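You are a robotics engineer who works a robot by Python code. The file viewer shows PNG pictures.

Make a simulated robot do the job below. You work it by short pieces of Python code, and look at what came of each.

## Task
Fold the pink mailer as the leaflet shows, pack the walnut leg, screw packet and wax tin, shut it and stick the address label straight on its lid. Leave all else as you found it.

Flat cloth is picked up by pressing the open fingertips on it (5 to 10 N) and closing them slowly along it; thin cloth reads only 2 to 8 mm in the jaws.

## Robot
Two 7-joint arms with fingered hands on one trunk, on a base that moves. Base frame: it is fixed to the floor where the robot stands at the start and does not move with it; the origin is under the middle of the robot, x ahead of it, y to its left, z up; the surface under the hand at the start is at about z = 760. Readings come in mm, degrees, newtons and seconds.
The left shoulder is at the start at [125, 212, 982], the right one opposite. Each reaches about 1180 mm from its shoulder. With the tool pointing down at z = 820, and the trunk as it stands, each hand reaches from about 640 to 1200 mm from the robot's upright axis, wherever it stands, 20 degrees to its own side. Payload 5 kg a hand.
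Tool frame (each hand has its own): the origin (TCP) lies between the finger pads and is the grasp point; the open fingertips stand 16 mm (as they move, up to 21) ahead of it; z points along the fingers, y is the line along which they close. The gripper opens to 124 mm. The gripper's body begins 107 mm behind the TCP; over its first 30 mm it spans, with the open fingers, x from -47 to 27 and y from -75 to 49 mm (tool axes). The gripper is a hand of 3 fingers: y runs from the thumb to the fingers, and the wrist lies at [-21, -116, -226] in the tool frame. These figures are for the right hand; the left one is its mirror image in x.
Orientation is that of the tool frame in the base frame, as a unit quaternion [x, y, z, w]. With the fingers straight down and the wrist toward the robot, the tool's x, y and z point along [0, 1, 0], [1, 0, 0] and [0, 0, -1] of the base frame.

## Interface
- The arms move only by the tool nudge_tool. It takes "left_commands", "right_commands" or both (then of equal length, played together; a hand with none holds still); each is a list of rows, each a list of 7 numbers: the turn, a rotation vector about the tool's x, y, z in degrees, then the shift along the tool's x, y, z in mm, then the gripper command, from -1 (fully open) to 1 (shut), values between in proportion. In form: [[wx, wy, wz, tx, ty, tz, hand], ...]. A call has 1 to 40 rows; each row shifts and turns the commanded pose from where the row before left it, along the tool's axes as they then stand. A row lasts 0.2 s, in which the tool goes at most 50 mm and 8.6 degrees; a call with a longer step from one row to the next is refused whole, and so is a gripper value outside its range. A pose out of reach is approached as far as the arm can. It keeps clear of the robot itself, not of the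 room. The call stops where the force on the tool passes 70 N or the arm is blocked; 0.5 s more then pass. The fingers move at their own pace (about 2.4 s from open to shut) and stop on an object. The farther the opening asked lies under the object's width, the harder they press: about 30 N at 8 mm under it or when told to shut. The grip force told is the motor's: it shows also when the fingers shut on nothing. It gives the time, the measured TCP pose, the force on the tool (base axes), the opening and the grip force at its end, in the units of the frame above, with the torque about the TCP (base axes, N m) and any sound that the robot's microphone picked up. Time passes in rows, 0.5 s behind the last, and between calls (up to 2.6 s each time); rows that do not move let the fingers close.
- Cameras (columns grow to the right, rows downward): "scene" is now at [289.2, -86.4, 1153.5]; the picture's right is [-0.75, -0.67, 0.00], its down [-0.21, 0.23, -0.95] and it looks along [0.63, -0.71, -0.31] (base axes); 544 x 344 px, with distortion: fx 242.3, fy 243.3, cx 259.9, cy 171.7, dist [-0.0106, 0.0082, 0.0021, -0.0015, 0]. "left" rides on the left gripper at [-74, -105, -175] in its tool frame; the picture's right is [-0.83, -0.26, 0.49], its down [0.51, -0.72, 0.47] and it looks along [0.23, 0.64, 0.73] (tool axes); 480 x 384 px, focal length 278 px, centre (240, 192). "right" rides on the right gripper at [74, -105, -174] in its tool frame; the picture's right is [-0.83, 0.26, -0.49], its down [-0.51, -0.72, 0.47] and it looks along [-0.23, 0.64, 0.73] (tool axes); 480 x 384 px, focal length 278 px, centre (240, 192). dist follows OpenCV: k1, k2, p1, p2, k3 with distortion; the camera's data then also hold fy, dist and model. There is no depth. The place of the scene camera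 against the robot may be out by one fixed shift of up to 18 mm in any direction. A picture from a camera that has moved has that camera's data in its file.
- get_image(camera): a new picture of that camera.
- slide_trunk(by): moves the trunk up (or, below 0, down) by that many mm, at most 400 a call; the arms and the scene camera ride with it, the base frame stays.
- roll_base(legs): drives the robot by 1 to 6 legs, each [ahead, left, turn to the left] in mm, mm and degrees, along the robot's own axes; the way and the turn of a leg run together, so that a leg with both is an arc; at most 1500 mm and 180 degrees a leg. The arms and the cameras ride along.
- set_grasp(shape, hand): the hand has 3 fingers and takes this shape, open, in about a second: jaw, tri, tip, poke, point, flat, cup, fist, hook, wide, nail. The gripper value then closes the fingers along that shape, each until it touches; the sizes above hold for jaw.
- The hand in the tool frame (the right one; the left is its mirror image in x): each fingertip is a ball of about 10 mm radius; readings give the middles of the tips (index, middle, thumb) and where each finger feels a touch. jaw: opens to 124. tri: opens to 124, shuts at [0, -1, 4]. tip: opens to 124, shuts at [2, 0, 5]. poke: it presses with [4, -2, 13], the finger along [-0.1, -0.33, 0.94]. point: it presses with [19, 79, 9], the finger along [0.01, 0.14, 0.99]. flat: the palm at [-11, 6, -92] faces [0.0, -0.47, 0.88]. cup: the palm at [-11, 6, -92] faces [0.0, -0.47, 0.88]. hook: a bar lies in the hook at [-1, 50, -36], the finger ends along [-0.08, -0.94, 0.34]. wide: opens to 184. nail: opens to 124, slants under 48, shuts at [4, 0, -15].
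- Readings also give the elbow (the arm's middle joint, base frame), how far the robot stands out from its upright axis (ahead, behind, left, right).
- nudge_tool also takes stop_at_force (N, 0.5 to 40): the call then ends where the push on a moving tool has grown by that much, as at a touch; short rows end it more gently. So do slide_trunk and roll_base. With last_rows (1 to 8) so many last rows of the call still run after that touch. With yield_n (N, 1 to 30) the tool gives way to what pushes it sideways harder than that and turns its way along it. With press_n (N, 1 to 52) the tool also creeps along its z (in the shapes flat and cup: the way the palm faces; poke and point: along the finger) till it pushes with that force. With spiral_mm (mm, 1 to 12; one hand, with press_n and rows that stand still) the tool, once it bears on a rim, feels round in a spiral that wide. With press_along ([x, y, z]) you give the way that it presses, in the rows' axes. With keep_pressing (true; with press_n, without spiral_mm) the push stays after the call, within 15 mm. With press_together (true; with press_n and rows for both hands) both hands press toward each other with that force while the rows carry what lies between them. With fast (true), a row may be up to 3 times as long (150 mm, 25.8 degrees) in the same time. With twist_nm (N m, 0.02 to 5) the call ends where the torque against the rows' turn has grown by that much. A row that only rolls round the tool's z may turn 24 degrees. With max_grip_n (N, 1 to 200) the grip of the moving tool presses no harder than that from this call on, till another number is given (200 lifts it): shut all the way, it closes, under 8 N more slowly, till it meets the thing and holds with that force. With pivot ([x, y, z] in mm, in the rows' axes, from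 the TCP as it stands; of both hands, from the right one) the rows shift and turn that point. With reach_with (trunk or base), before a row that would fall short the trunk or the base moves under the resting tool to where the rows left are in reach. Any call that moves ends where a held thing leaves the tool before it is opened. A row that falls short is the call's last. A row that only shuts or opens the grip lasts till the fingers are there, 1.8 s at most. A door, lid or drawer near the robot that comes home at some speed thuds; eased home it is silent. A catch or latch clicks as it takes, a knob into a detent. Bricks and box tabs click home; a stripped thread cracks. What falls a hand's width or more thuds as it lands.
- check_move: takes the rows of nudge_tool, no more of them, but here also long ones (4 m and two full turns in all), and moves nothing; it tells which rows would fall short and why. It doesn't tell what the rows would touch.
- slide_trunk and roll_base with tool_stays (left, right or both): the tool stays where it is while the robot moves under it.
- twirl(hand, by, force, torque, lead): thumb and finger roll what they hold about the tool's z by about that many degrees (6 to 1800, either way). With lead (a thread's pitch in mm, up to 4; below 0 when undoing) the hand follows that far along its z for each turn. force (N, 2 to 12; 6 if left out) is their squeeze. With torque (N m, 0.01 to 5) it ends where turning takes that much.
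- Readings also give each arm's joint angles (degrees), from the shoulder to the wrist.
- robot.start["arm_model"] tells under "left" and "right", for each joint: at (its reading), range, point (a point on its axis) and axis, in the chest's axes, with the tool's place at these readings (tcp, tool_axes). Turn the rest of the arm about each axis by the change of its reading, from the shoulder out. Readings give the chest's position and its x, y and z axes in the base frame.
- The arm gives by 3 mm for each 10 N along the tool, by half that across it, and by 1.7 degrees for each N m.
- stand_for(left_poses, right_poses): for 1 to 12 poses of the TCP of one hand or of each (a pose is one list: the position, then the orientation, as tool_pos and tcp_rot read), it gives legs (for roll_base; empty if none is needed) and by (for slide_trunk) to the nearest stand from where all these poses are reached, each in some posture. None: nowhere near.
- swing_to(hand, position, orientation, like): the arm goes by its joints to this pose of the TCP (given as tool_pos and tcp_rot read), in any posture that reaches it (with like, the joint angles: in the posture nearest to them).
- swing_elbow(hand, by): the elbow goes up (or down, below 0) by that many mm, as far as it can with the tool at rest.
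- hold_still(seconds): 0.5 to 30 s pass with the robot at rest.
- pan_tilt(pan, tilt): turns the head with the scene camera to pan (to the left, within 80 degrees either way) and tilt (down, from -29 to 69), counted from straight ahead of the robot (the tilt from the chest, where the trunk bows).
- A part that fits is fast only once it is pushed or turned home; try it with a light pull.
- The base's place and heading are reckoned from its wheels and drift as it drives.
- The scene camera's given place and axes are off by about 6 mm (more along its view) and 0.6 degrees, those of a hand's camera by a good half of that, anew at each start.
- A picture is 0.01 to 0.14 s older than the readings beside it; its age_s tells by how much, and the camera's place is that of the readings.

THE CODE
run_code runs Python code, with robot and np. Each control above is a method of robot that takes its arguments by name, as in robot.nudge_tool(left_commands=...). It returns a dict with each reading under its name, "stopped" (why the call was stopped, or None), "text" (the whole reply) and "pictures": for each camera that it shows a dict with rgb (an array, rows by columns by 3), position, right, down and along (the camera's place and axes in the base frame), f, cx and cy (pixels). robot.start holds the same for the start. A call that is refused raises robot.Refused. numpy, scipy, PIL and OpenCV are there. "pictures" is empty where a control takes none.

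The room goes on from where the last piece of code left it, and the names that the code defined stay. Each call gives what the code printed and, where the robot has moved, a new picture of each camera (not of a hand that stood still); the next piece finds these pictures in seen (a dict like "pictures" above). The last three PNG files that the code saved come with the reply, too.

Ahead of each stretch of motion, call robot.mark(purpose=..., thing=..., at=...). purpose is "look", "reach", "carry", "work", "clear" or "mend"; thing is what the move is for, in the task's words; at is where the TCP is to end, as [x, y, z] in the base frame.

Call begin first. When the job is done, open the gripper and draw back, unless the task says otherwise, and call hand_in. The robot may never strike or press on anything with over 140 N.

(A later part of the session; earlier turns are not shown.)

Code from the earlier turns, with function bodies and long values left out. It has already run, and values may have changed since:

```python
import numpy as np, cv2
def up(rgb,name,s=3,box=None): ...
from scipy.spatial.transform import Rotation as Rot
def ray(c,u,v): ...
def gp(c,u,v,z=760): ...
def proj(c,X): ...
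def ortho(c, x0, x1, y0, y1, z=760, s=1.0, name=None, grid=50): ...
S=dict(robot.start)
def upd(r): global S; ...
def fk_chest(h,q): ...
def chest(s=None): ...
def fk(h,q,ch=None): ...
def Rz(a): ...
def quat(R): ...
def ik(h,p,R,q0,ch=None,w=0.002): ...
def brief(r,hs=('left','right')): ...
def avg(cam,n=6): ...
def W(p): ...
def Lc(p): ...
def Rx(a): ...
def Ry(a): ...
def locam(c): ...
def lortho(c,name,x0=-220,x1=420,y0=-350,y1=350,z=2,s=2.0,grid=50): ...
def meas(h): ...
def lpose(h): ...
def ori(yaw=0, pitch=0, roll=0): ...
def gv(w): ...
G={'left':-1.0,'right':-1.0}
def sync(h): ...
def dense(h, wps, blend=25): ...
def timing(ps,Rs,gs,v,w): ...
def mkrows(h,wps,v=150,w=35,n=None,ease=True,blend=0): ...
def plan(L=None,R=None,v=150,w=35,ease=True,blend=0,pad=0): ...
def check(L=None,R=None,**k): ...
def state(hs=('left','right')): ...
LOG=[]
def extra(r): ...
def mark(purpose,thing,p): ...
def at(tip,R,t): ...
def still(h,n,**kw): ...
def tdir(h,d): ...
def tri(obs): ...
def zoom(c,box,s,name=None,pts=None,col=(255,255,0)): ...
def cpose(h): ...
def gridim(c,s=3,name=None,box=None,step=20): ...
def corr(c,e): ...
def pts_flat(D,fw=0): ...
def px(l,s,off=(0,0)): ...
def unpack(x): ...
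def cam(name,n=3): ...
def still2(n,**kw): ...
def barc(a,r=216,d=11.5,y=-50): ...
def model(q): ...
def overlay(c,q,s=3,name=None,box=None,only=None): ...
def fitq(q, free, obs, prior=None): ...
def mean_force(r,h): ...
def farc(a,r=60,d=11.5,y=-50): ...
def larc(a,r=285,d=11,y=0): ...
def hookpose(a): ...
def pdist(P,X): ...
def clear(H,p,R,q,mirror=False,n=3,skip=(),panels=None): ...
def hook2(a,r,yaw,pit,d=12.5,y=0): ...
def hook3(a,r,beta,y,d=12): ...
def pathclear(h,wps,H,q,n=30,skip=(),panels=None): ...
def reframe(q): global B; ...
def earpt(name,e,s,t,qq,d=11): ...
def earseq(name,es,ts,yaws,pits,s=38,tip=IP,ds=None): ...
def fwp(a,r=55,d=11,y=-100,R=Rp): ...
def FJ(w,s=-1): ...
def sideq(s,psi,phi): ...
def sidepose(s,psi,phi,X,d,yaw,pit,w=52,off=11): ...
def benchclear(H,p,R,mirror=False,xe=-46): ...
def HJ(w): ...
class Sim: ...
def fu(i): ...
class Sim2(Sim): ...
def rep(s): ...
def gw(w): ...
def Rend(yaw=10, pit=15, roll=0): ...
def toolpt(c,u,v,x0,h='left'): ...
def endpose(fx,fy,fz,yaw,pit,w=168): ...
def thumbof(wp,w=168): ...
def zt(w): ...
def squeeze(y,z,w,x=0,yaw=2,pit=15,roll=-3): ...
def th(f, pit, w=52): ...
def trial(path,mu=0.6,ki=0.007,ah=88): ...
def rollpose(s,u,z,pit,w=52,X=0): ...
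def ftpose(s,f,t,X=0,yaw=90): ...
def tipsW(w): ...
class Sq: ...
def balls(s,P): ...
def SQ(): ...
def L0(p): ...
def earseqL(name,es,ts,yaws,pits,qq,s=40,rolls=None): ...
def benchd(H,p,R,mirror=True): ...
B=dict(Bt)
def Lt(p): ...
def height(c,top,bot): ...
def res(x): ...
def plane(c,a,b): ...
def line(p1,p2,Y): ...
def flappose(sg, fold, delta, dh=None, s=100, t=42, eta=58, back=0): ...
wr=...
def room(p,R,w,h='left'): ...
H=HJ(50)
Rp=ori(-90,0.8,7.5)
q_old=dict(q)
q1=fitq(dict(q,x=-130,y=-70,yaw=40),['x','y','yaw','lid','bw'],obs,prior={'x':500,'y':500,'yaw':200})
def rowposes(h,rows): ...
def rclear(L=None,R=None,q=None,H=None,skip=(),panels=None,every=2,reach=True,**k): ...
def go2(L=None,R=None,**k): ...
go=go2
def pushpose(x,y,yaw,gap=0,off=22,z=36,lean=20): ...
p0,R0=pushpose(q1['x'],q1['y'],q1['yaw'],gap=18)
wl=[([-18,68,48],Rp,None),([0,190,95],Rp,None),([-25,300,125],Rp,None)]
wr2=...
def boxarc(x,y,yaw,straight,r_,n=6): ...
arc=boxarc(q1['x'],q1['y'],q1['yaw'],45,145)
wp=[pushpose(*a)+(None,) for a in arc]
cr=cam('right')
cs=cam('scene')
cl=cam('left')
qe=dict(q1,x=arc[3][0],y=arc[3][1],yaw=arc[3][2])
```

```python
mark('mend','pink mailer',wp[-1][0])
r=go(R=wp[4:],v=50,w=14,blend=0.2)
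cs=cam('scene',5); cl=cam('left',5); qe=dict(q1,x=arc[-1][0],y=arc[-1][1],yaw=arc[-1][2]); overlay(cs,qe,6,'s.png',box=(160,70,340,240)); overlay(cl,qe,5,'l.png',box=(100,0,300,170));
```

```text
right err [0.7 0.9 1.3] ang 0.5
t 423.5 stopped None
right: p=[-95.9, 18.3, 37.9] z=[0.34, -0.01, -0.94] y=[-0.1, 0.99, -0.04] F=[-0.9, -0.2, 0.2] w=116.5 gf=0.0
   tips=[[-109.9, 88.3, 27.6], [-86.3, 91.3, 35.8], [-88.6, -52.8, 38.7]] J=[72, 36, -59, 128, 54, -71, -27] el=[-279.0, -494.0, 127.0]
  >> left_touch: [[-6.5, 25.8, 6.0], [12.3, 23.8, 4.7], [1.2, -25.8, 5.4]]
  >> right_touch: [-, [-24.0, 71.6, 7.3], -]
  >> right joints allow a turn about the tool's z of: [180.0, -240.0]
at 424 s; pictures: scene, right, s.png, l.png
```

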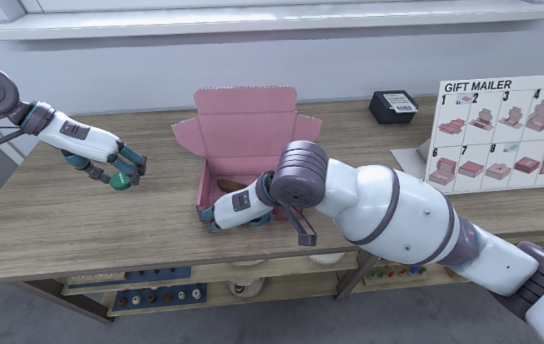

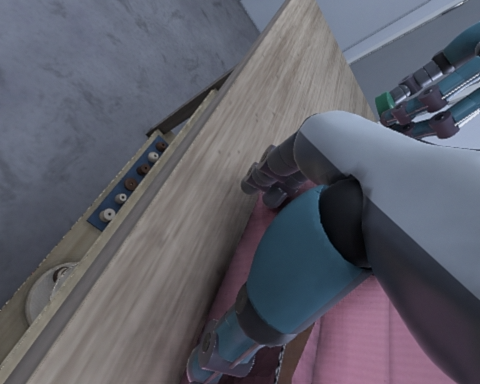

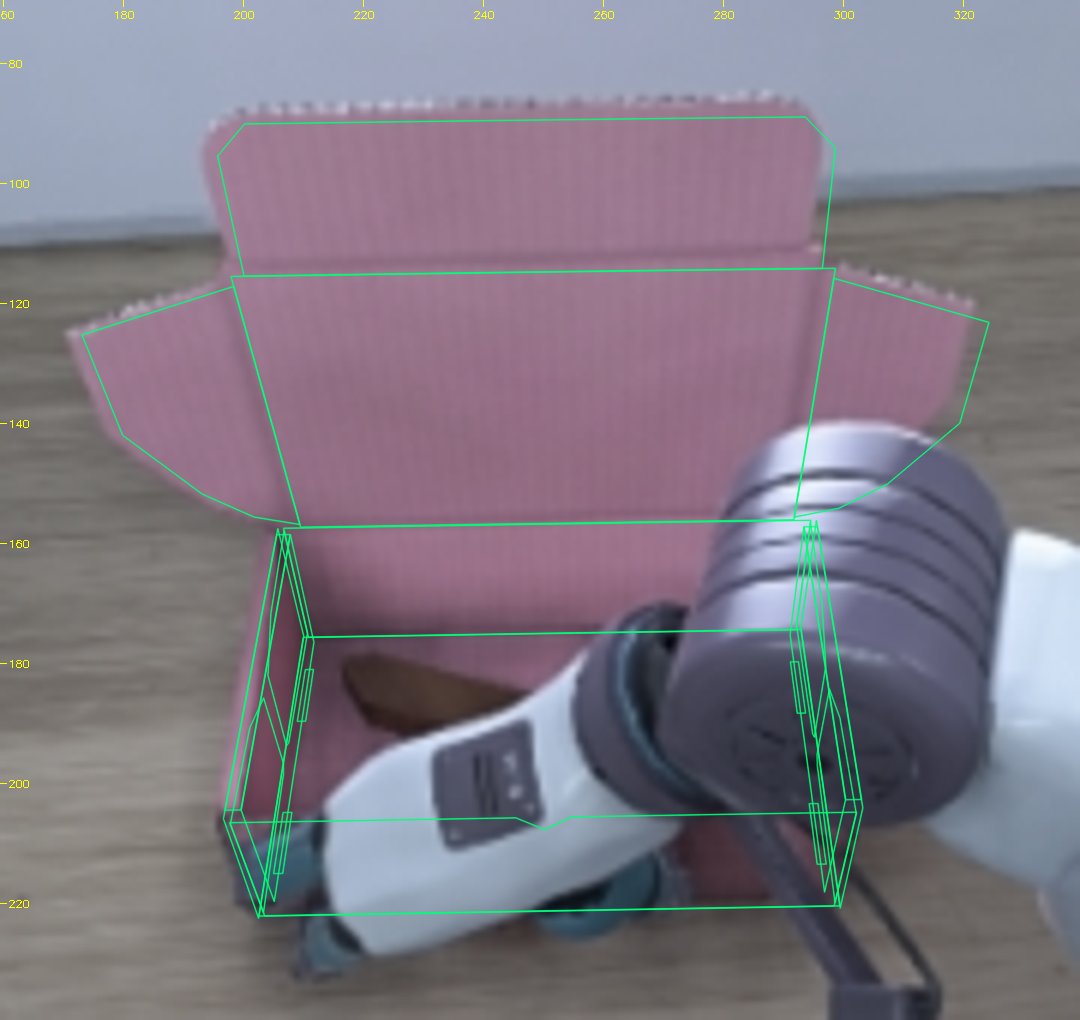

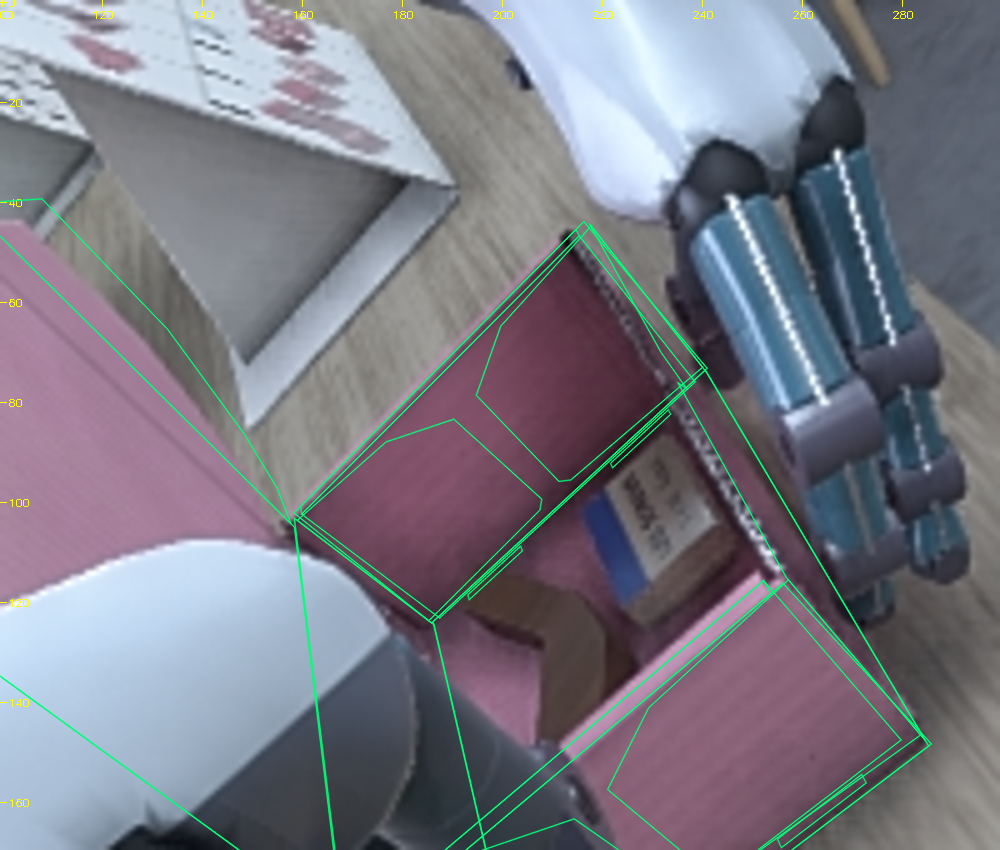

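```python
q=dict(q_old,x=6,y=1,yaw=0.5,lid=6.5)
pw,Rw=flappose(-1,6.5,0,22,back=58)
pr,Rr=lpose('right')
wr3=[(pr+[-22,-8,10],Rr,-1),([-135,-90,130],ori(100,0,0),gv(100)),([-50,-235,200],wr[2][1],gv(60)),([30,-255,230],wr[3][1],gv(38)),(pw,Rw,gv(30))]
rclear(R=wr3,q=q,v=150,w=38,blend=0.3)
```

```text
right 21 rows; min box (7, 'mt', 'fw') leaflet 117 bench 20
    13mt/fw 22mt/fw 29tt/fw 36tt/fw 46tt/soR 56mt/fw 63mt/fw 69mt/fw 77mt/fw 88mt/soR 105mt/stR 111mt/duR 101mt/duR 91mt/duR 82mt/duR 74mt/duR 65mt/duR 53mt/duR 40mt/duR 27mt/duR 21mt/duR
every row is in reach
right fingertips at the last pose, as now bent (base frame): [[541.0, -1083.0, 974.0], [550.0, -1064.0, 987.0], [666.0, -1150.0, 992.0]]
at 427 s; pictures: scene
```

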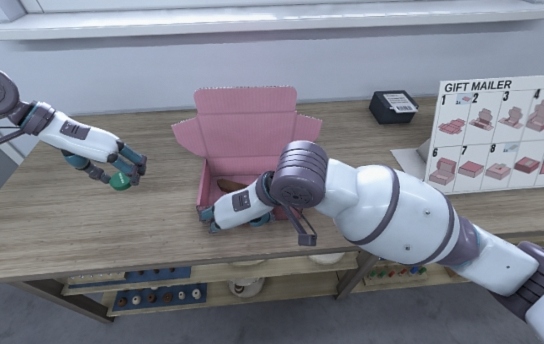

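```python
mark('clear','pink mailer',pw)
r=go(R=wr3,v=150,w=38,blend=0.3,pad=1)
cs=cam('scene',5); cl=cam('left',5); cr=cam('right',5); overlay(cs,q,6,'s.png',box=(160,70,340,240)); overlay(cl,q,5,'l.png',box=(100,0,300,170)); overlay(cr,q,5,'r.png',box=(100,130,300,310));
```

```text
right err [ 1.4 -0.1 -0.4] ang 0.3
t 431.6 stopped None
right: p=[75.3, -190.0, 227.8] z=[0.27, 0.49, -0.83] y=[-0.93, 0.37, -0.08] F=[0.1, -0.6, 0.1] w=34.8 gf=4.6
   tips=[[52.0, -185.4, 216.6], [57.4, -165.6, 230.3], [103.6, -199.8, 227.1]] J=[91, 42, -43, 92, 113, -103, -119] el=[-221.0, -539.0, 262.0]
  >> left_touch: [[-7.4, 26.7, 6.1], [11.6, 23.9, 4.4], [0.1, -25.6, 5.1]]
  >> right joints allow a turn about the tool's z of: [270.0, -60.0]
at 432 s; pictures: scene, right, s.png, l.png, r.png
```

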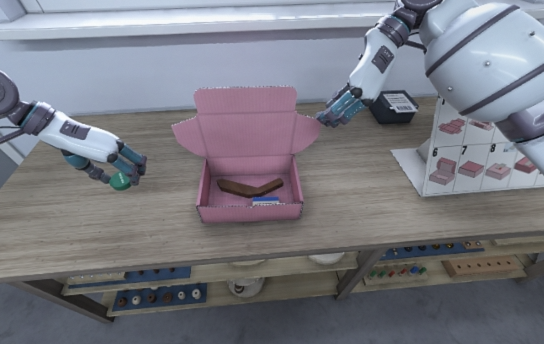

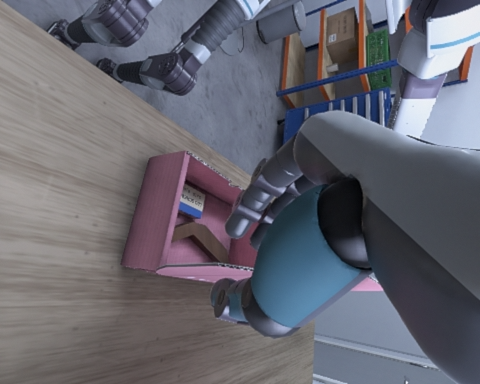

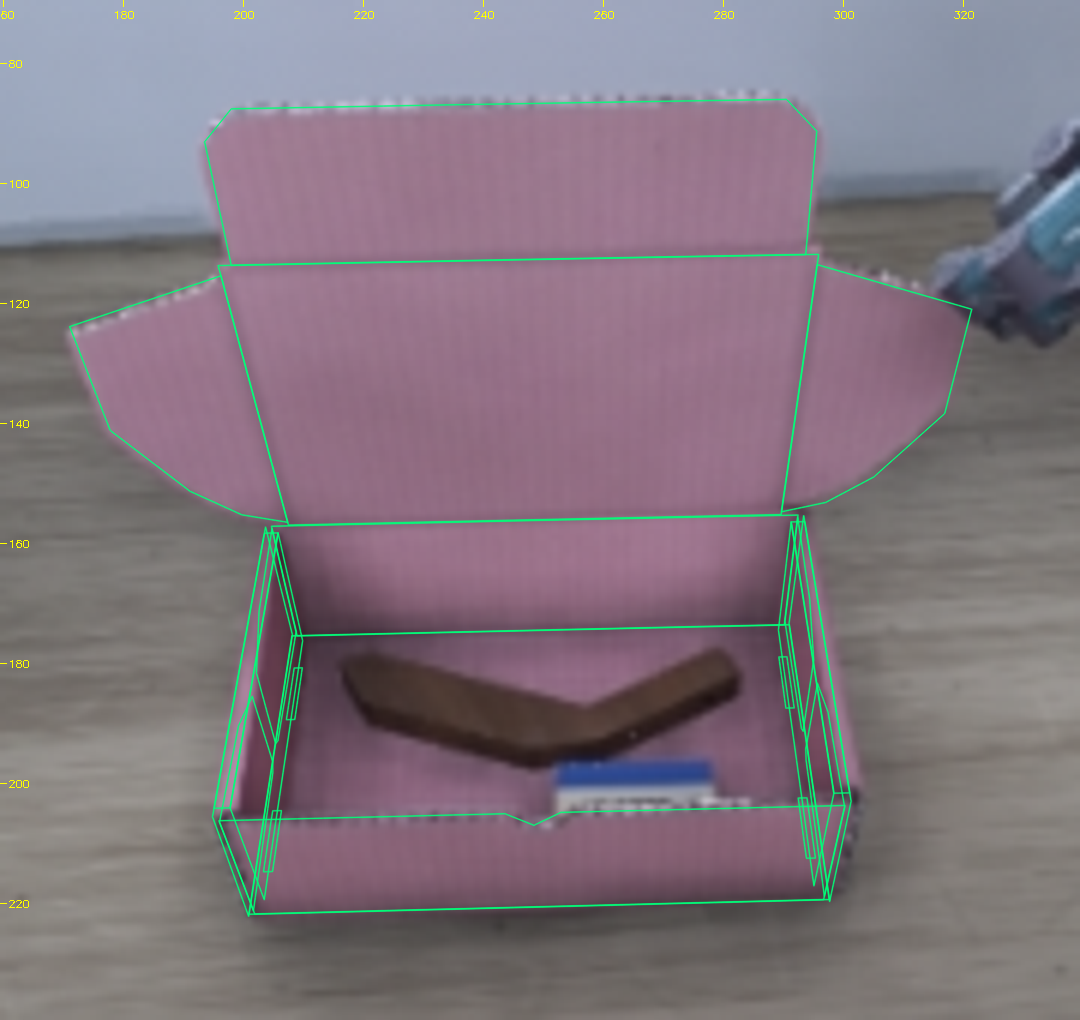

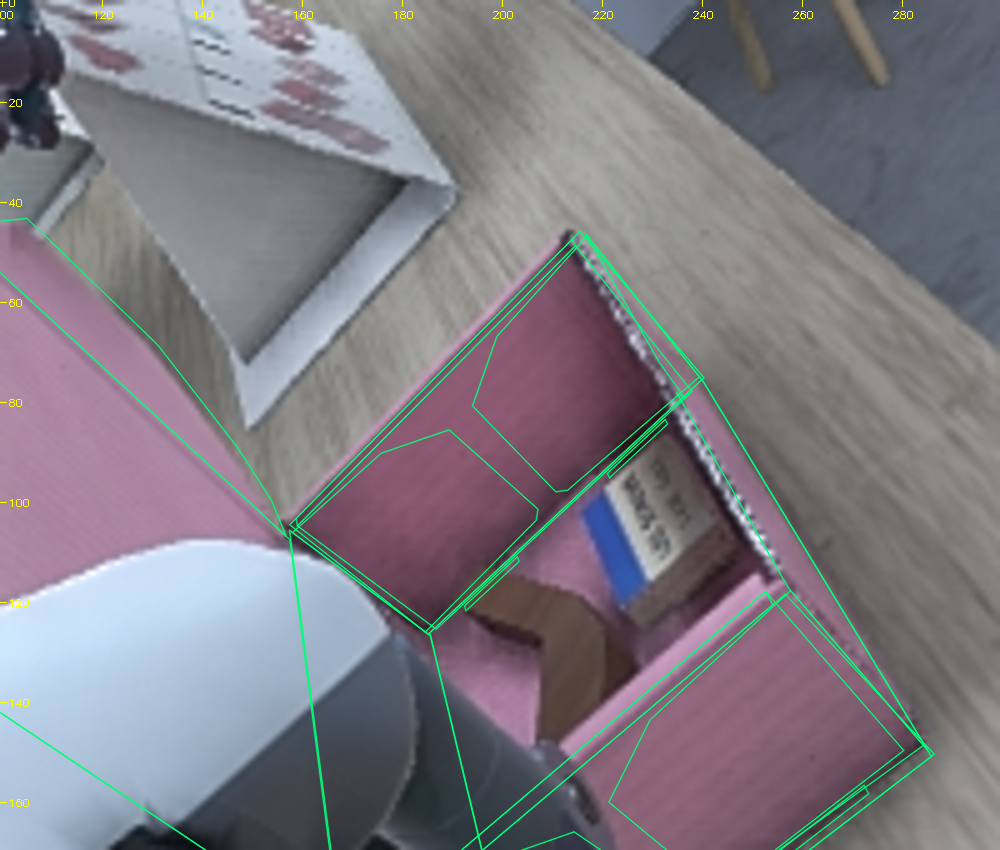

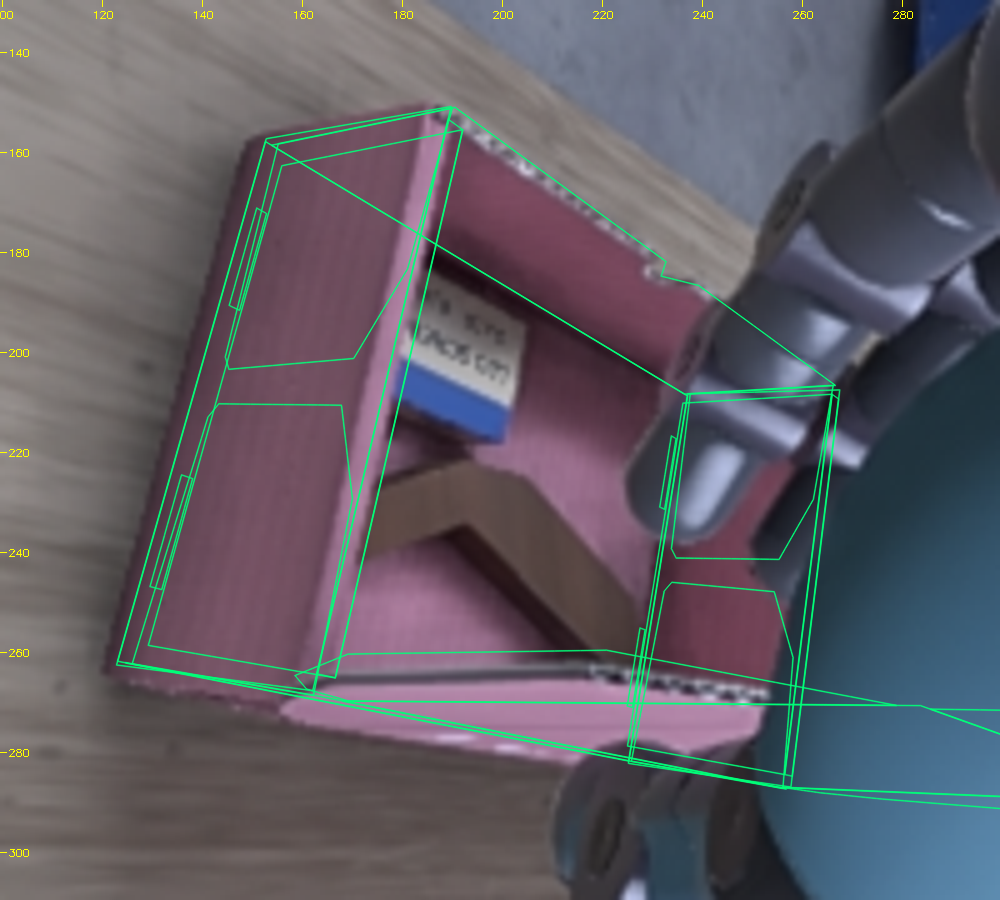

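```python
q=reframe(dict(q,x=7.5,y=-1.3,yaw=0.4)); print(B,q)
print('packet',[Lc(gp(cr,u,v,760.3+17)).round() for u,v in[(205,194),(200,218)]],'leg',[Lc(gp(cr,u,v,760.3+20)).round() for u,v in[(204,225),(229,255),(192,222)]])
wt=[([-39,200,122],Rp,None),([-39,56,118],Rp,None),([-39,44,88],Rp,None),([-39,44,40],Rp,None)]
rclear(L=wt,q=q,H={'left':H},v=130,blend=0.2)
```

```text
{'o': array([ 566.38401917, -917.75875531,  760.3       ]), 'yaw': -8.4} {'bw': 88.5, 'lid': 6.5, 'fw': 88.3, 'x': 0, 'yaw': 0, 'y': 0, 'ebR': 90, 'ebL': 90, 'efR': 90, 'soR': 90, 'stR': 90, 'siR': 90, 'z': 0, 'efL': 90, 'soL': 90, 'stL': 90, 'siL': 90}
packet [array([-64.,  -6.,  17.]), array([-19.,  -6.,  17.])] leg [array([-9.,  5., 20.]), array([27., 98., 20.]), array([ -5., -27.,  20.])]
left 14 rows; min box (9, 'tk', 'siL') leaflet 453 bench 25
    90m2/duL 84m2/duL 72i1/stL 55i1/stL 38it/stL 28it/soL 30it/siL 32tin/siL 26tt/stL 26tt/stL 27tt/siL 15tk/stL 9tk/siL 9tk/siL
every row is in reach
left fingertips at the last pose, as now bent (base frame): [[521.0, -901.0, 794.0], [544.0, -904.0, 798.0], [540.0, -835.0, 795.0]]
at 432 s; pictures: scene
```

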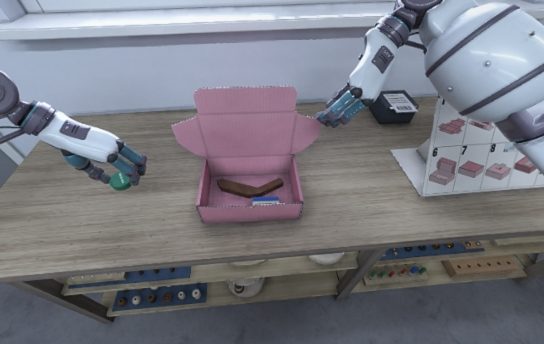

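```python
wt=[([-39,200,122],Rp,None),([-39,58,118],Rp,None),([-39,45.5,88],Rp,None),([-39,45.5,34],Rp,None)]
mark('carry','wax tin',[-39,45.5,18])
r=go(L=wt,v=120,blend=0.2,pad=1)
cl=cam('left'); cr=cam('right'); overlay(cl,q,2,'l.png'); gridim(cr,5,'r.png',box=(110,140,270,290));
```

```text
left err [-0.7 -0.8 -2.3] ang 0.8
t 435.0 stopped None
left: p=[-39.7, 44.7, 31.7] z=[0.12, -0.02, -0.99] y=[-0.01, -1.0, 0.02] F=[-0.9, 0.2, 0.1] w=46.9 gf=6.4
   tips=[[-48.2, 11.8, 25.6], [-24.3, 12.5, 29.4], [-39.1, 79.1, 26.9]] J=[70, 44, -48, 117, 76, -70, -37] el=[-313.0, 501.0, 156.0]
  >> left_touch: [[-6.2, 26.2, 5.9], [12.3, 24.5, 5.4], [1.3, -26.4, 5.7]]
  >> left joints allow a turn about the tool's z of: [170.0, -170.0]
at 435 s; pictures: scene, right, left, l.png, r.png
```

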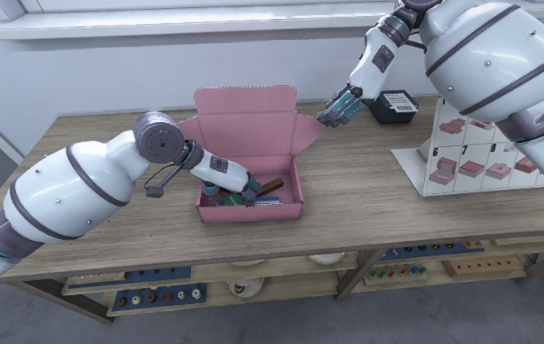

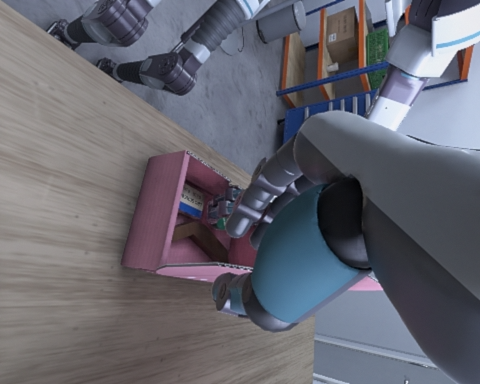

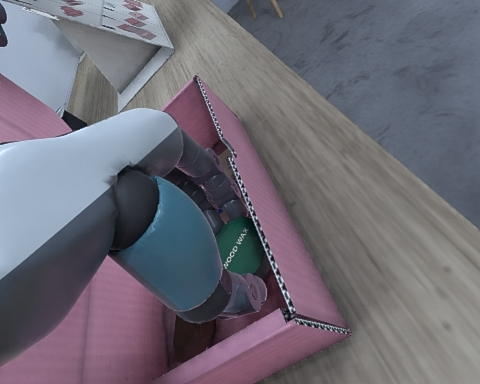

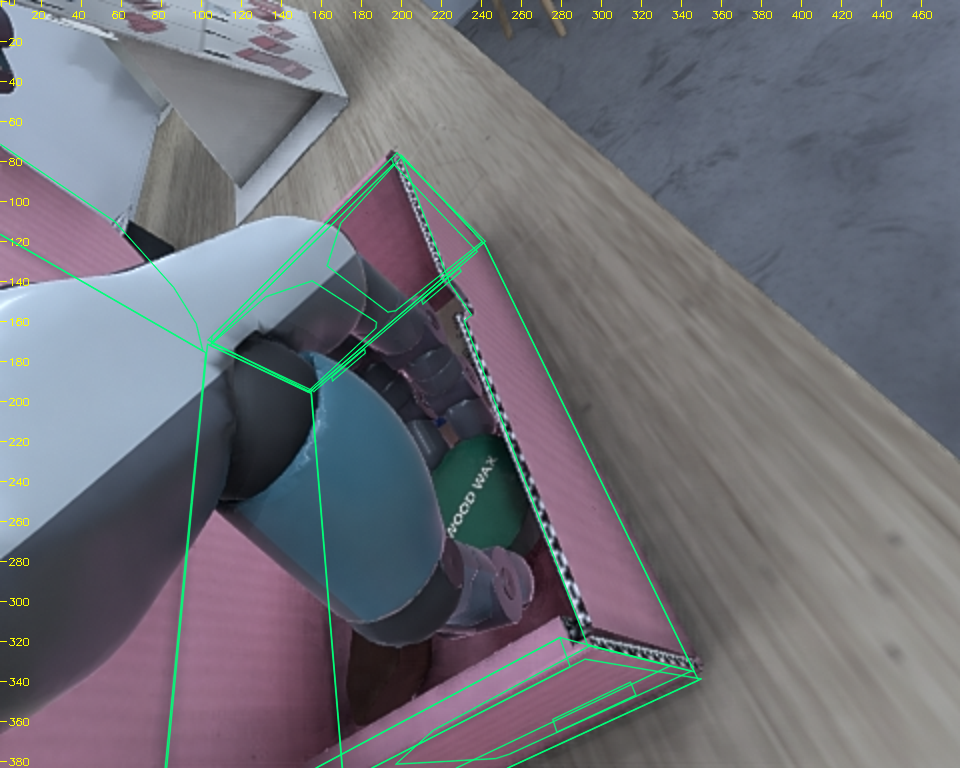

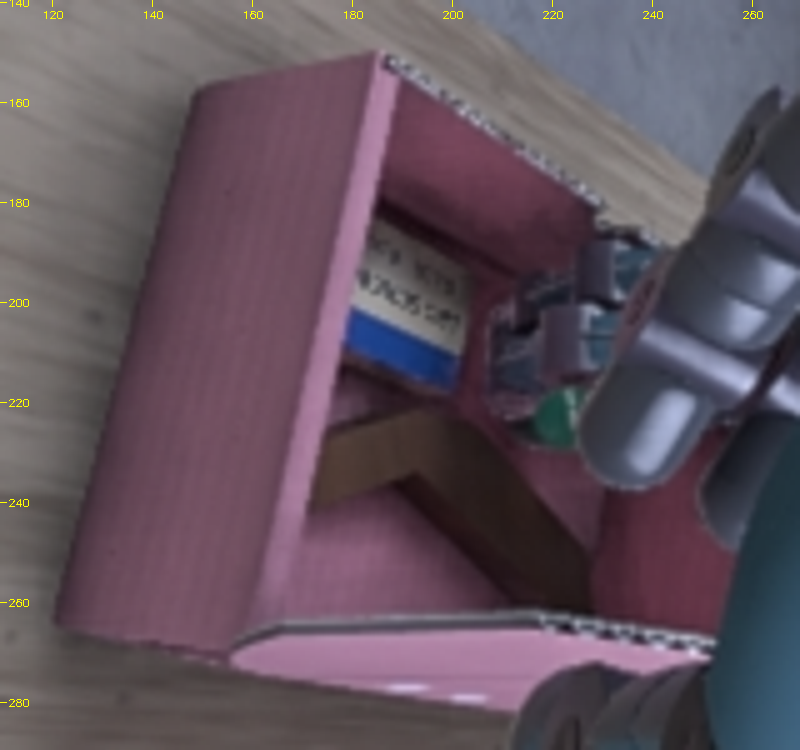

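```python
r=go(L=[([-37.5,46,26],Rp,None),([-37.5,46,17.5],Rp,None)],v=18,stop_at_force=2.0,pad=0)
cl=cam('left'); gridim(cl,4,'l.png',box=(160,150,330,350));
```

```text
left err [-0.2 -2.6  2.4] ang 0.3
t 436.8 stopped stopped in row 6 (left hand): the force on the tool changed by as much as was asked; the commanded pose now lies on the row's line, as far along as the tool got
left: p=[-37.7, 43.4, 19.9] z=[0.13, -0.02, -0.99] y=[-0.0, -1.0, 0.02] F=[0.9, 0.2, 0.9] w=46.9 gf=5.1
   tips=[[-45.8, 10.4, 13.8], [-22.1, 11.3, 17.7], [-35.8, 77.3, 15.3]] J=[69, 44, -48, 117, 75, -70, -38] el=[-312.0, 505.0, 151.0]
  >> left_touch: [[-7.4, 26.3, 5.8], [11.7, 23.7, 4.9], [0.7, -26.0, 4.8]]
  >> left joints allow a turn about the tool's z of: [170.0, -170.0]
  >> stopped in row 6 (left hand): the force on the tool changed by as much as was asked; the commanded pose now lies on the row's line, as far along as the tool got
at 437 s; pictures: scene, left, l.png
```

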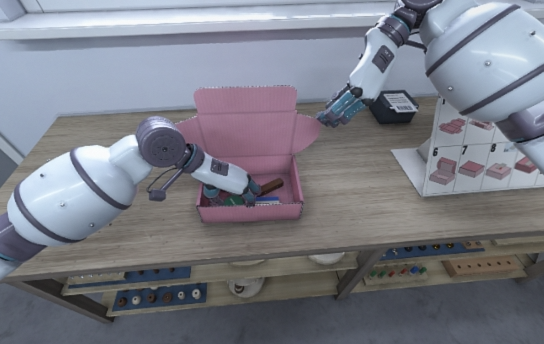

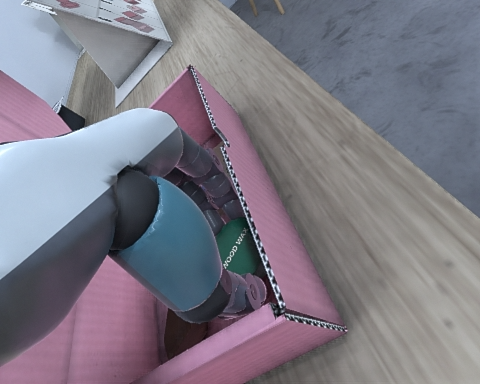

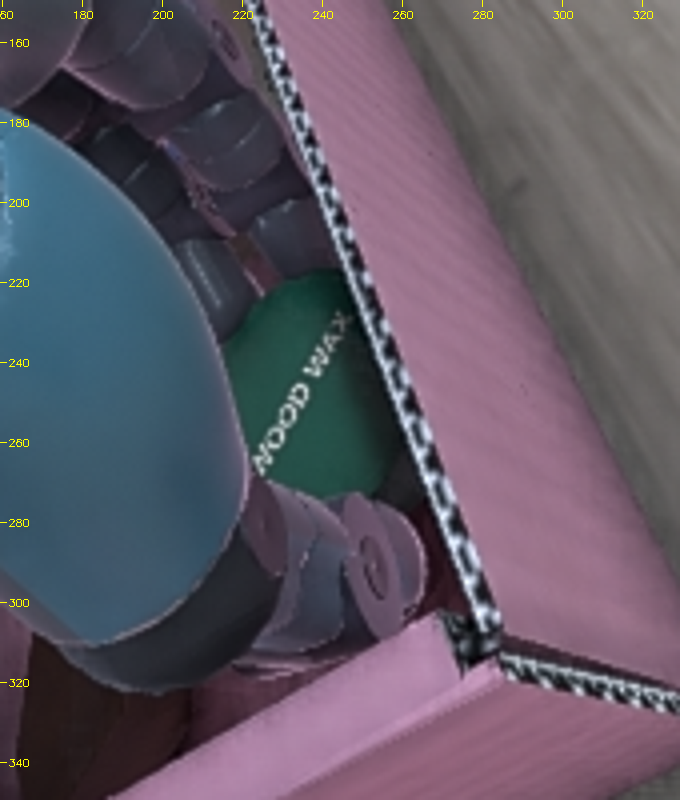

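```python
Mi=np.diag([1,-1,1]); 
def mirR(R): return Mi@R@np.diag([-1,1,1])
pl_,Rl_=lpose('left')
pwL,RwL=flappose(1,6.5,0,22,back=58)
wl=[(pl_+[-2,0,45],Rl_,gv(56)),(pl_+[-5,6,108],Rl_,gv(56)),([-32,200,180],mirR(wr[2][1]),gv(45)),([22,255,228],mirR(wr[3][1]),gv(34)),(pwL,RwL,gv(30))]
G0=G['left']; G['left']=gv(56)
rclear(L=wl,q=q,v=140,w=38,blend=0.25)
G['left']=G0
DF=[(6.5,0,22,40),(6.5,0,22,0),(6.5,25,38,0),(7,55,68,0),(8,85,97,0),(14,95,106,0),(30,95,106,0),(48,94,104,0)]
for eta in (58,65):
    print('eta',eta)
    for f,d,dh,b in DF:
        qq=dict(q,lid=f,duL=d,duR=d)
        p_,R_=flappose(1,f,d,dh,eta=eta,back=b)
        print((f,d,dh),p_.round(),R_[:,2].round(2),clear(HJ(3),p_,R_,qq,mirror=True,n=3,skip=('it','mt','tt')),clear(HJ(3),p_,R_,qq,mirror=True,n=1,panels=('fw','s','lid','tk')))
```

```text
left 19 rows; min box (5, 'tm', 'siL') leaflet 451 bench 11
    6tm/stL 7tk/stL 22it/fw 31tt/siL 39tt/siL 48tt/stL 62tt/soL 70it/stL 78mmcp/tk 82mmcp/tk 78mt/duL 71mt/duL 66mt/duL 64mt/duL 61mt/duL 52mt/duL 39mt/duL 27mt/duL 21mt/duL
every row is in reach
left fingertips at the last pose, as now bent (base frame): [[628.0, -740.0, 977.0], [633.0, -759.0, 991.0], [695.0, -732.0, 988.0]]
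eta 58
(6.5, 0, 22) [ 68. 182. 213.] [ 0.27 -0.49 -0.83] [(27, 'm1', 'duL'), (31, 'i1', 'duL'), (33, 'tk', 'duL')] [(37, 'mt', 'lid')]
(6.5, 0, 22) [ 71. 161. 179.] [ 0.27 -0.49 -0.83] [(12, 'tk', 'duL'), (20, 'm1', 'duL'), (28, 'tm', 'duL')] [(16, 'mt', 'lid')]
(6.5, 25, 38) [ 52. 156. 178.] [ 0.4  -0.42 -0.82] [(16, 'tk', 'duL'), (23, 'm1', 'duL'), (27, 'i1', 'duL')] [(18, 'mt', 'lid')]
(7, 55, 68) [ 33. 141. 176.] [ 0.57 -0.2  -0.8 ] [(16, 'tk', 'duL'), (23, 'm1', 'duL'), (27, 'i1', 'duL')] [(18, 'mt', 'lid')]
(8, 85, 97) [ 24. 118. 174.] [ 0.62  0.06 -0.78] [(16, 'tk', 'duL'), (22, 'm1', 'lid'), (27, 'i1', 'duL')] [(18, 'mt', 'lid')]
(14, 95, 106) [ 14. 110. 167.] [ 0.68  0.15 -0.72] [(17, 'm1', 'lid'), (17, 'tk', 'duL'), (25, 'm2', 'lid')] [(16, 'mt', 'lid')]
(30, 95, 106) [ -8. 110. 145.] [ 0.85  0.15 -0.5 ] [(17, 'm1', 'lid'), (17, 'tk', 'duL'), (25, 'm2', 'lid')] [(16, 'mt', 'lid')]
(48, 94, 104) [-25. 111. 114.] [ 0.97  0.13 -0.21] [(17, 'tk', 'duL'), (18, 'm1', 'lid'), (27, 'm2', 'lid')] [(17, 'mt', 'lid')]
eta 65
(6.5, 0, 22) [ 67. 177. 216.] [ 0.24 -0.39 -0.89] [(26, 'm1', 'duL'), (32, 'i1', 'duL'), (33, 'tk', 'duL')] [(32, 'mt', 'lid')]
(6.5, 0, 22) [ 71. 160. 180.] [ 0.24 -0.39 -0.89] [(13, 'tk', 'duL'), (19, 'm1', 'duL'), (28, 'i1', 'duL')] [(16, 'mt', 'lid')]
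(6.5, 25, 38) [ 52. 156. 178.] [ 0.34 -0.33 -0.88] [(17, 'tk', 'duL'), (22, 'm1', 'duL'), (27, 'i1', 'duL')] [(17, 'mt', 'lid')]
(7, 55, 68) [ 33. 140. 176.] [ 0.48 -0.16 -0.86] [(17, 'tk', 'duL'), (22, 'm1', 'duL'), (27, 'i1', 'duL')] [(17, 'mt', 'lid')]
(8, 85, 97) [ 24. 118. 174.] [ 0.52  0.05 -0.85] [(17, 'tk', 'duL'), (20, 'm1', 'lid'), (27, 'i1', 'duL')] [(17, 'mt', 'lid')]
(14, 95, 106) [ 14. 110. 168.] [ 0.59  0.12 -0.8 ] [(14, 'm1', 'lid'), (17, 'tk', 'duL'), (19, 'm2', 'lid')] [(14, 'm1', 'lid')]
(30, 95, 106) [ -8. 110. 146.] [ 0.79  0.12 -0.6 ] [(14, 'm1', 'lid'), (17, 'tk', 'duL'), (19, 'm2', 'lid')] [(14, 'm1', 'lid')]
(48, 94, 104) [-25. 111. 115.] [ 0.94  0.1  -0.33] [(15, 'm1', 'lid'), (18, 'tk', 'duL'), (21, 'm2', 'lid')] [(15, 'm1', 'lid')]
at 437 s; pictures: scene
```

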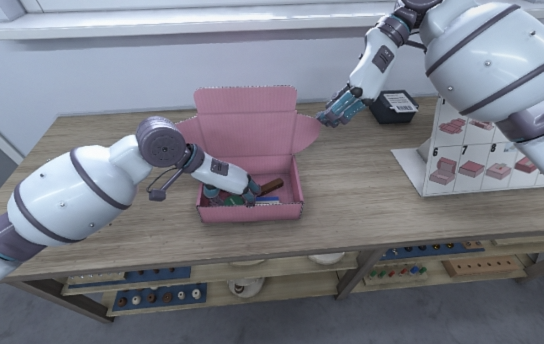

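```python
mark('clear','wax tin',pl_+[-5,6,108])
G['left']=gv(56)
r=upd(robot.nudge_tool(left_commands=[[0,0,0,0,0,0,G['left']]],max_grip_n=20)); LOG.append(r); state(('left',)); extra(r)
if S['left_gripper_width']>52:
    mark('reach','dust flaps',pwL)
    r=go(L=wl,v=130,w=36,blend=0.25,pad=1)
cs=cam('scene',5); cl=cam('left',5); cr=cam('right',5); overlay(cs,q,6,'s.png',box=(160,70,340,240)); overlay(cl,q,5,'l.png',box=(180,130,380,310)); overlay(cr,q,5,'r.png',box=(100,130,300,310));
```

```text
left: p=[-37.5, 43.5, 19.6] z=[0.13, -0.02, -0.99] y=[-0.0, -1.0, 0.02] F=[0.2, 0.8, 0.4] w=54.9 gf=0.1
   tips=[[-44.9, 6.6, 14.2], [-21.8, 7.7, 17.4], [-35.9, 83.2, 15.6]] J=[69, 44, -48, 117, 75, -70, -38] el=[-312.0, 505.0, 151.0]
  >> left_mean force: [0.13, 0.13, 0.35]
  >> left_touch: [-, [14.9, 50.7, 3.7], -]
  >> right_mean force: [0.04, 0.01, 0.14]
  >> left joints allow a turn about the tool's z of: [170.0, -170.0]
left err [ 0.7 -0.   0.6] ang 0.3
t 443.0 stopped None
left: p=[67.0, 191.5, 228.8] z=[0.27, -0.49, -0.83] y=[-0.93, -0.37, -0.08] F=[-0.1, 0.1, -0.6] w=29.5 gf=0.2
   tips=[[43.0, 186.4, 218.4], [50.1, 166.8, 232.2], [91.4, 199.2, 227.6]] J=[90, 47, -41, 92, 115, -105, -122] el=[-241.0, 519.0, 268.0]
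  >> left joints allow a turn about the tool's z of: [60.0, -120.0]
at 443 s; pictures: scene, left, s.png, l.png, r.png
```

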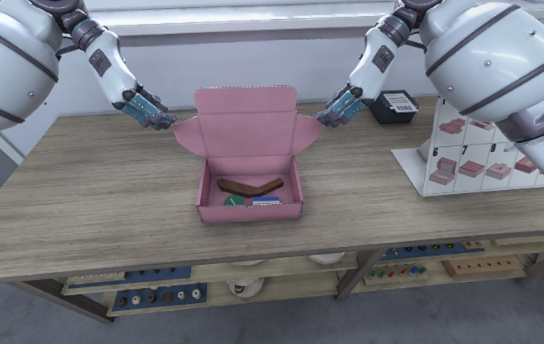

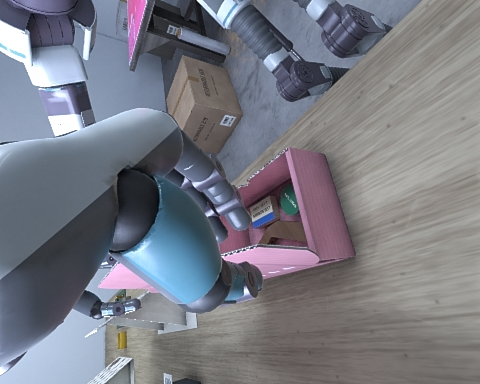

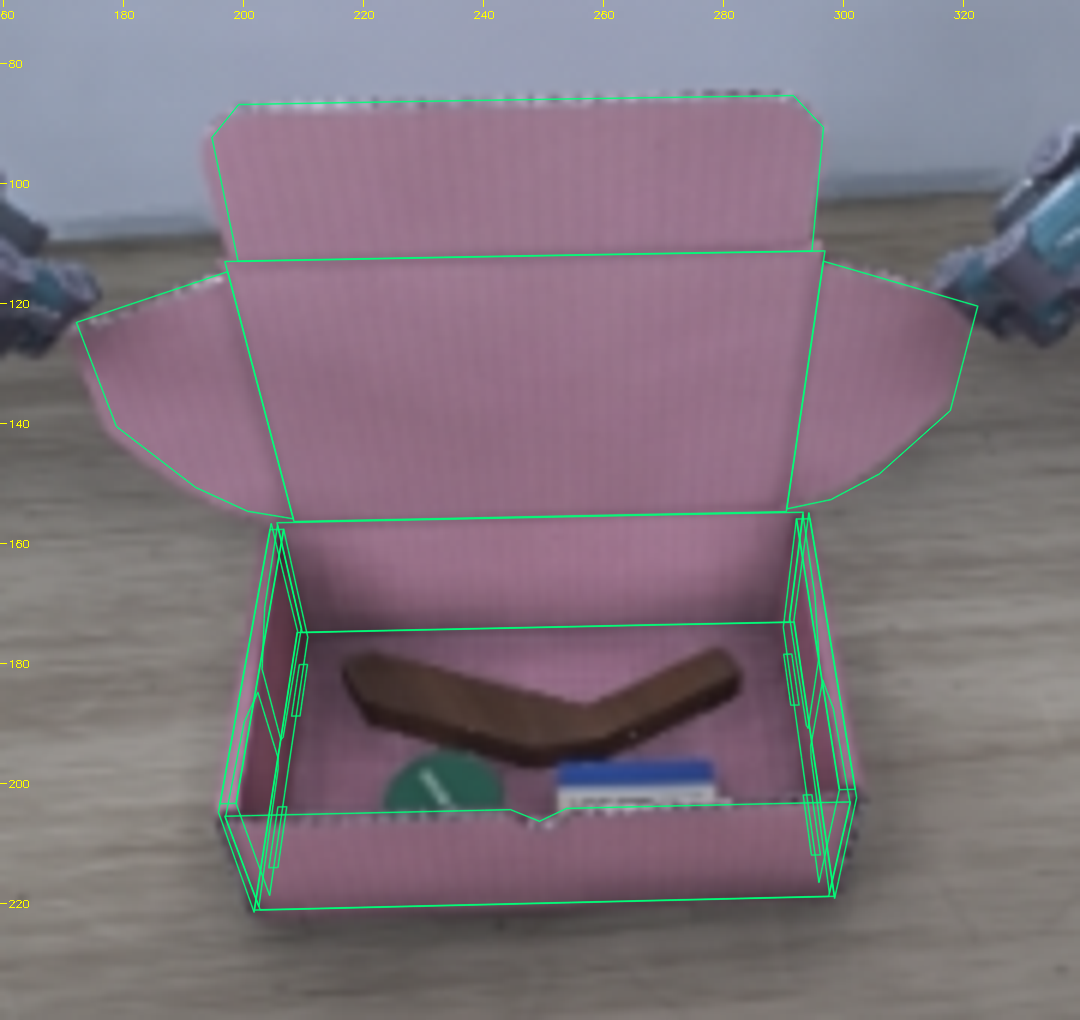

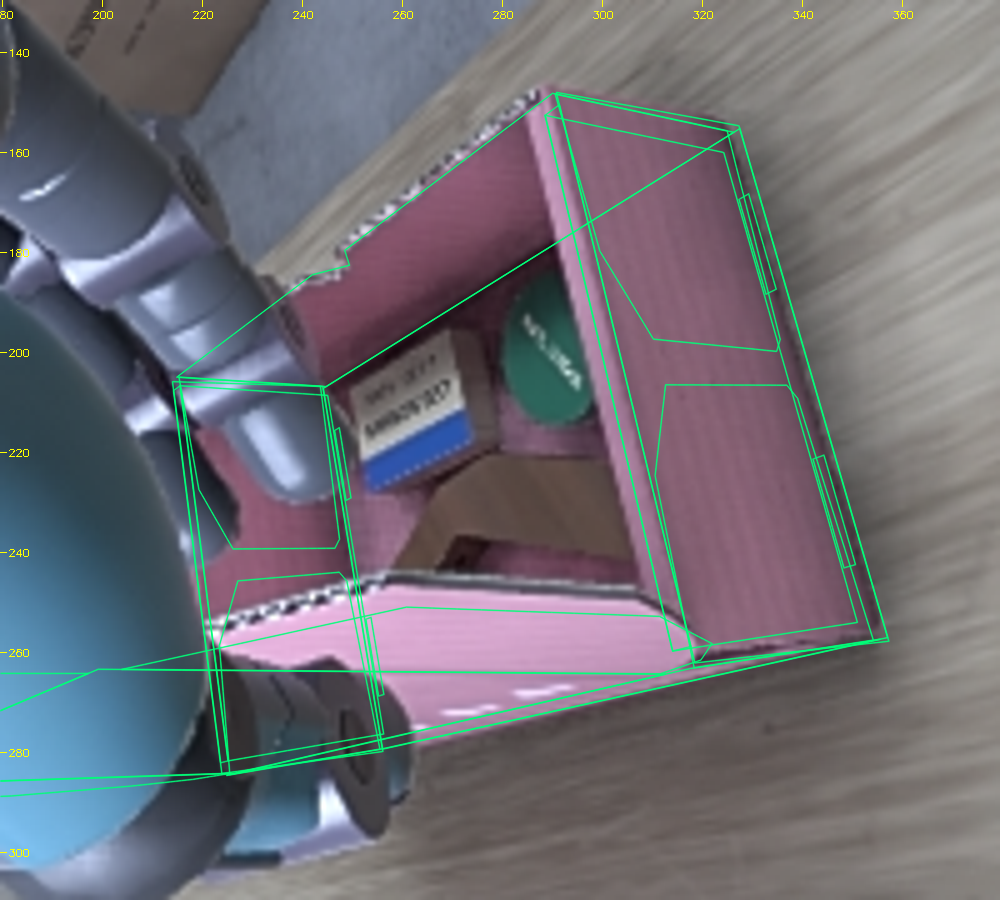

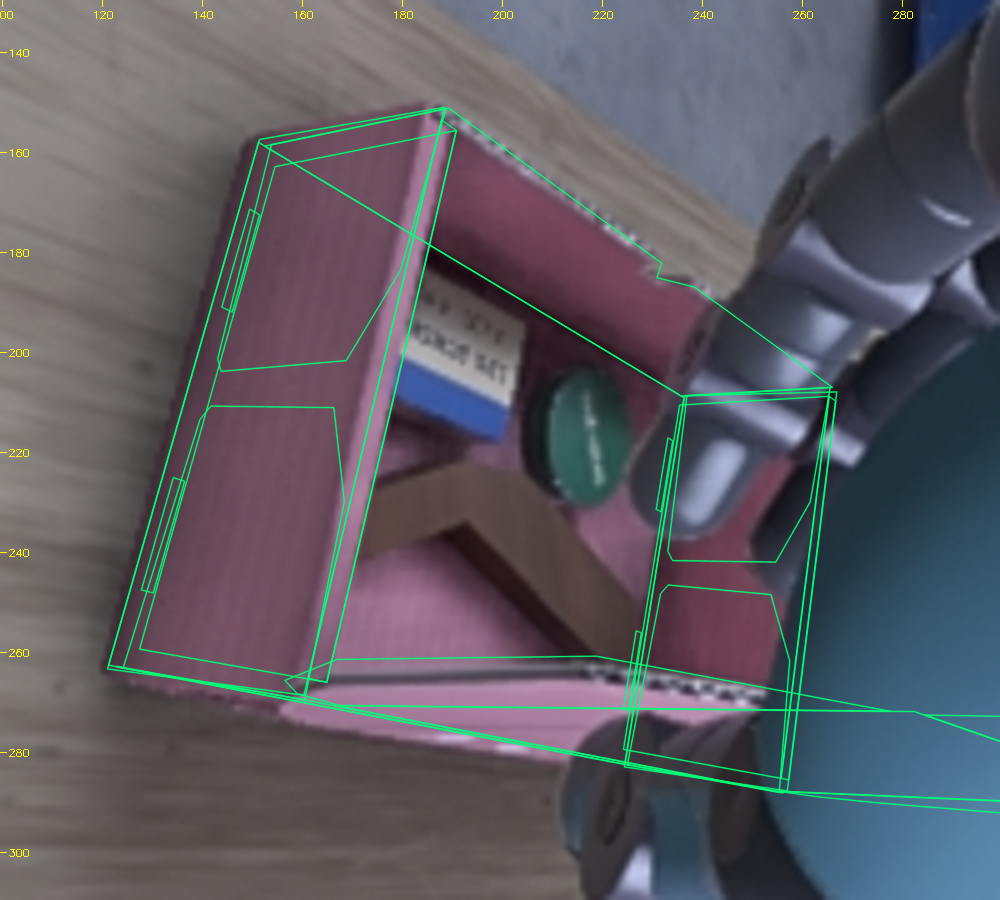

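```python
obs=[(cs,{('duL',4):(171.3,124.5),('duR',4):(321.7,120.3),('lid',2):(196,113.5),('lid',3):(296.5,110.5),('fw',2):(195.5,206),('fw',6):(302,202.5)}),
     (cl,{('duL',4):(257,245.5),('duL',3):(307,248),('soL',0):(327.5,153.5),('soL',1):(356,257.5),('fw',2):(288,148)}),
     (cr,{('duR',4):(217,263.5),('duR',3):(165,265.5),('soR',0):(149,157.5),('soR',1):(120.5,264),('fw',6):(187,151.5)})]
q2=fitq(dict(q,duL=3,duR=0),['x','y','yaw','lid','duL','duR'],obs)
overlay(cl,q2,5,'l.png',box=(180,130,380,310),only=('du','lid','fw','bw')); overlay(cr,q2,5,'r.png',box=(100,130,300,310),only=('du','lid','fw','bw'));
print(S['right_gripper_width'],S['right_fingertips'],S['left_fingertips'])
```

```text
res [ 0.9  0.1  0.9 -0.6  1.3  0.   0.8  0.6  2.5 -0.1  0.2 -0.   2.2 -0.3
  2.5 -0.  -1.8  1.2  0.3 -0.7  0.5  0.3  0.4  0.6  0.3 -0.8  0.6 -0.1
 -0.5  0.3  0.6 -0.4]
{'bw': 88.5, 'lid': 6.8, 'fw': 88.3, 'x': 0.2, 'yaw': 0.7, 'y': -1.8, 'ebR': 90, 'ebL': 90, 'efR': 90, 'soR': 90, 'stR': 90, 'siR': 90, 'z': 0, 'efL': 90, 'soL': 90, 'stL': 90, 'siL': 90, 'duL': 2.2, 'duR': -1.2}
30.5 [[8.9, 23.9, 3.9], [-16.0, 25.3, 5.1], [-0.2, -26.8, 4.0]] [[-8.2, 24.9, 4.7], [16.8, 24.5, 4.9], [-0.2, -25.4, 3.7]]
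at 443 s; pictures: l.png, r.png
```

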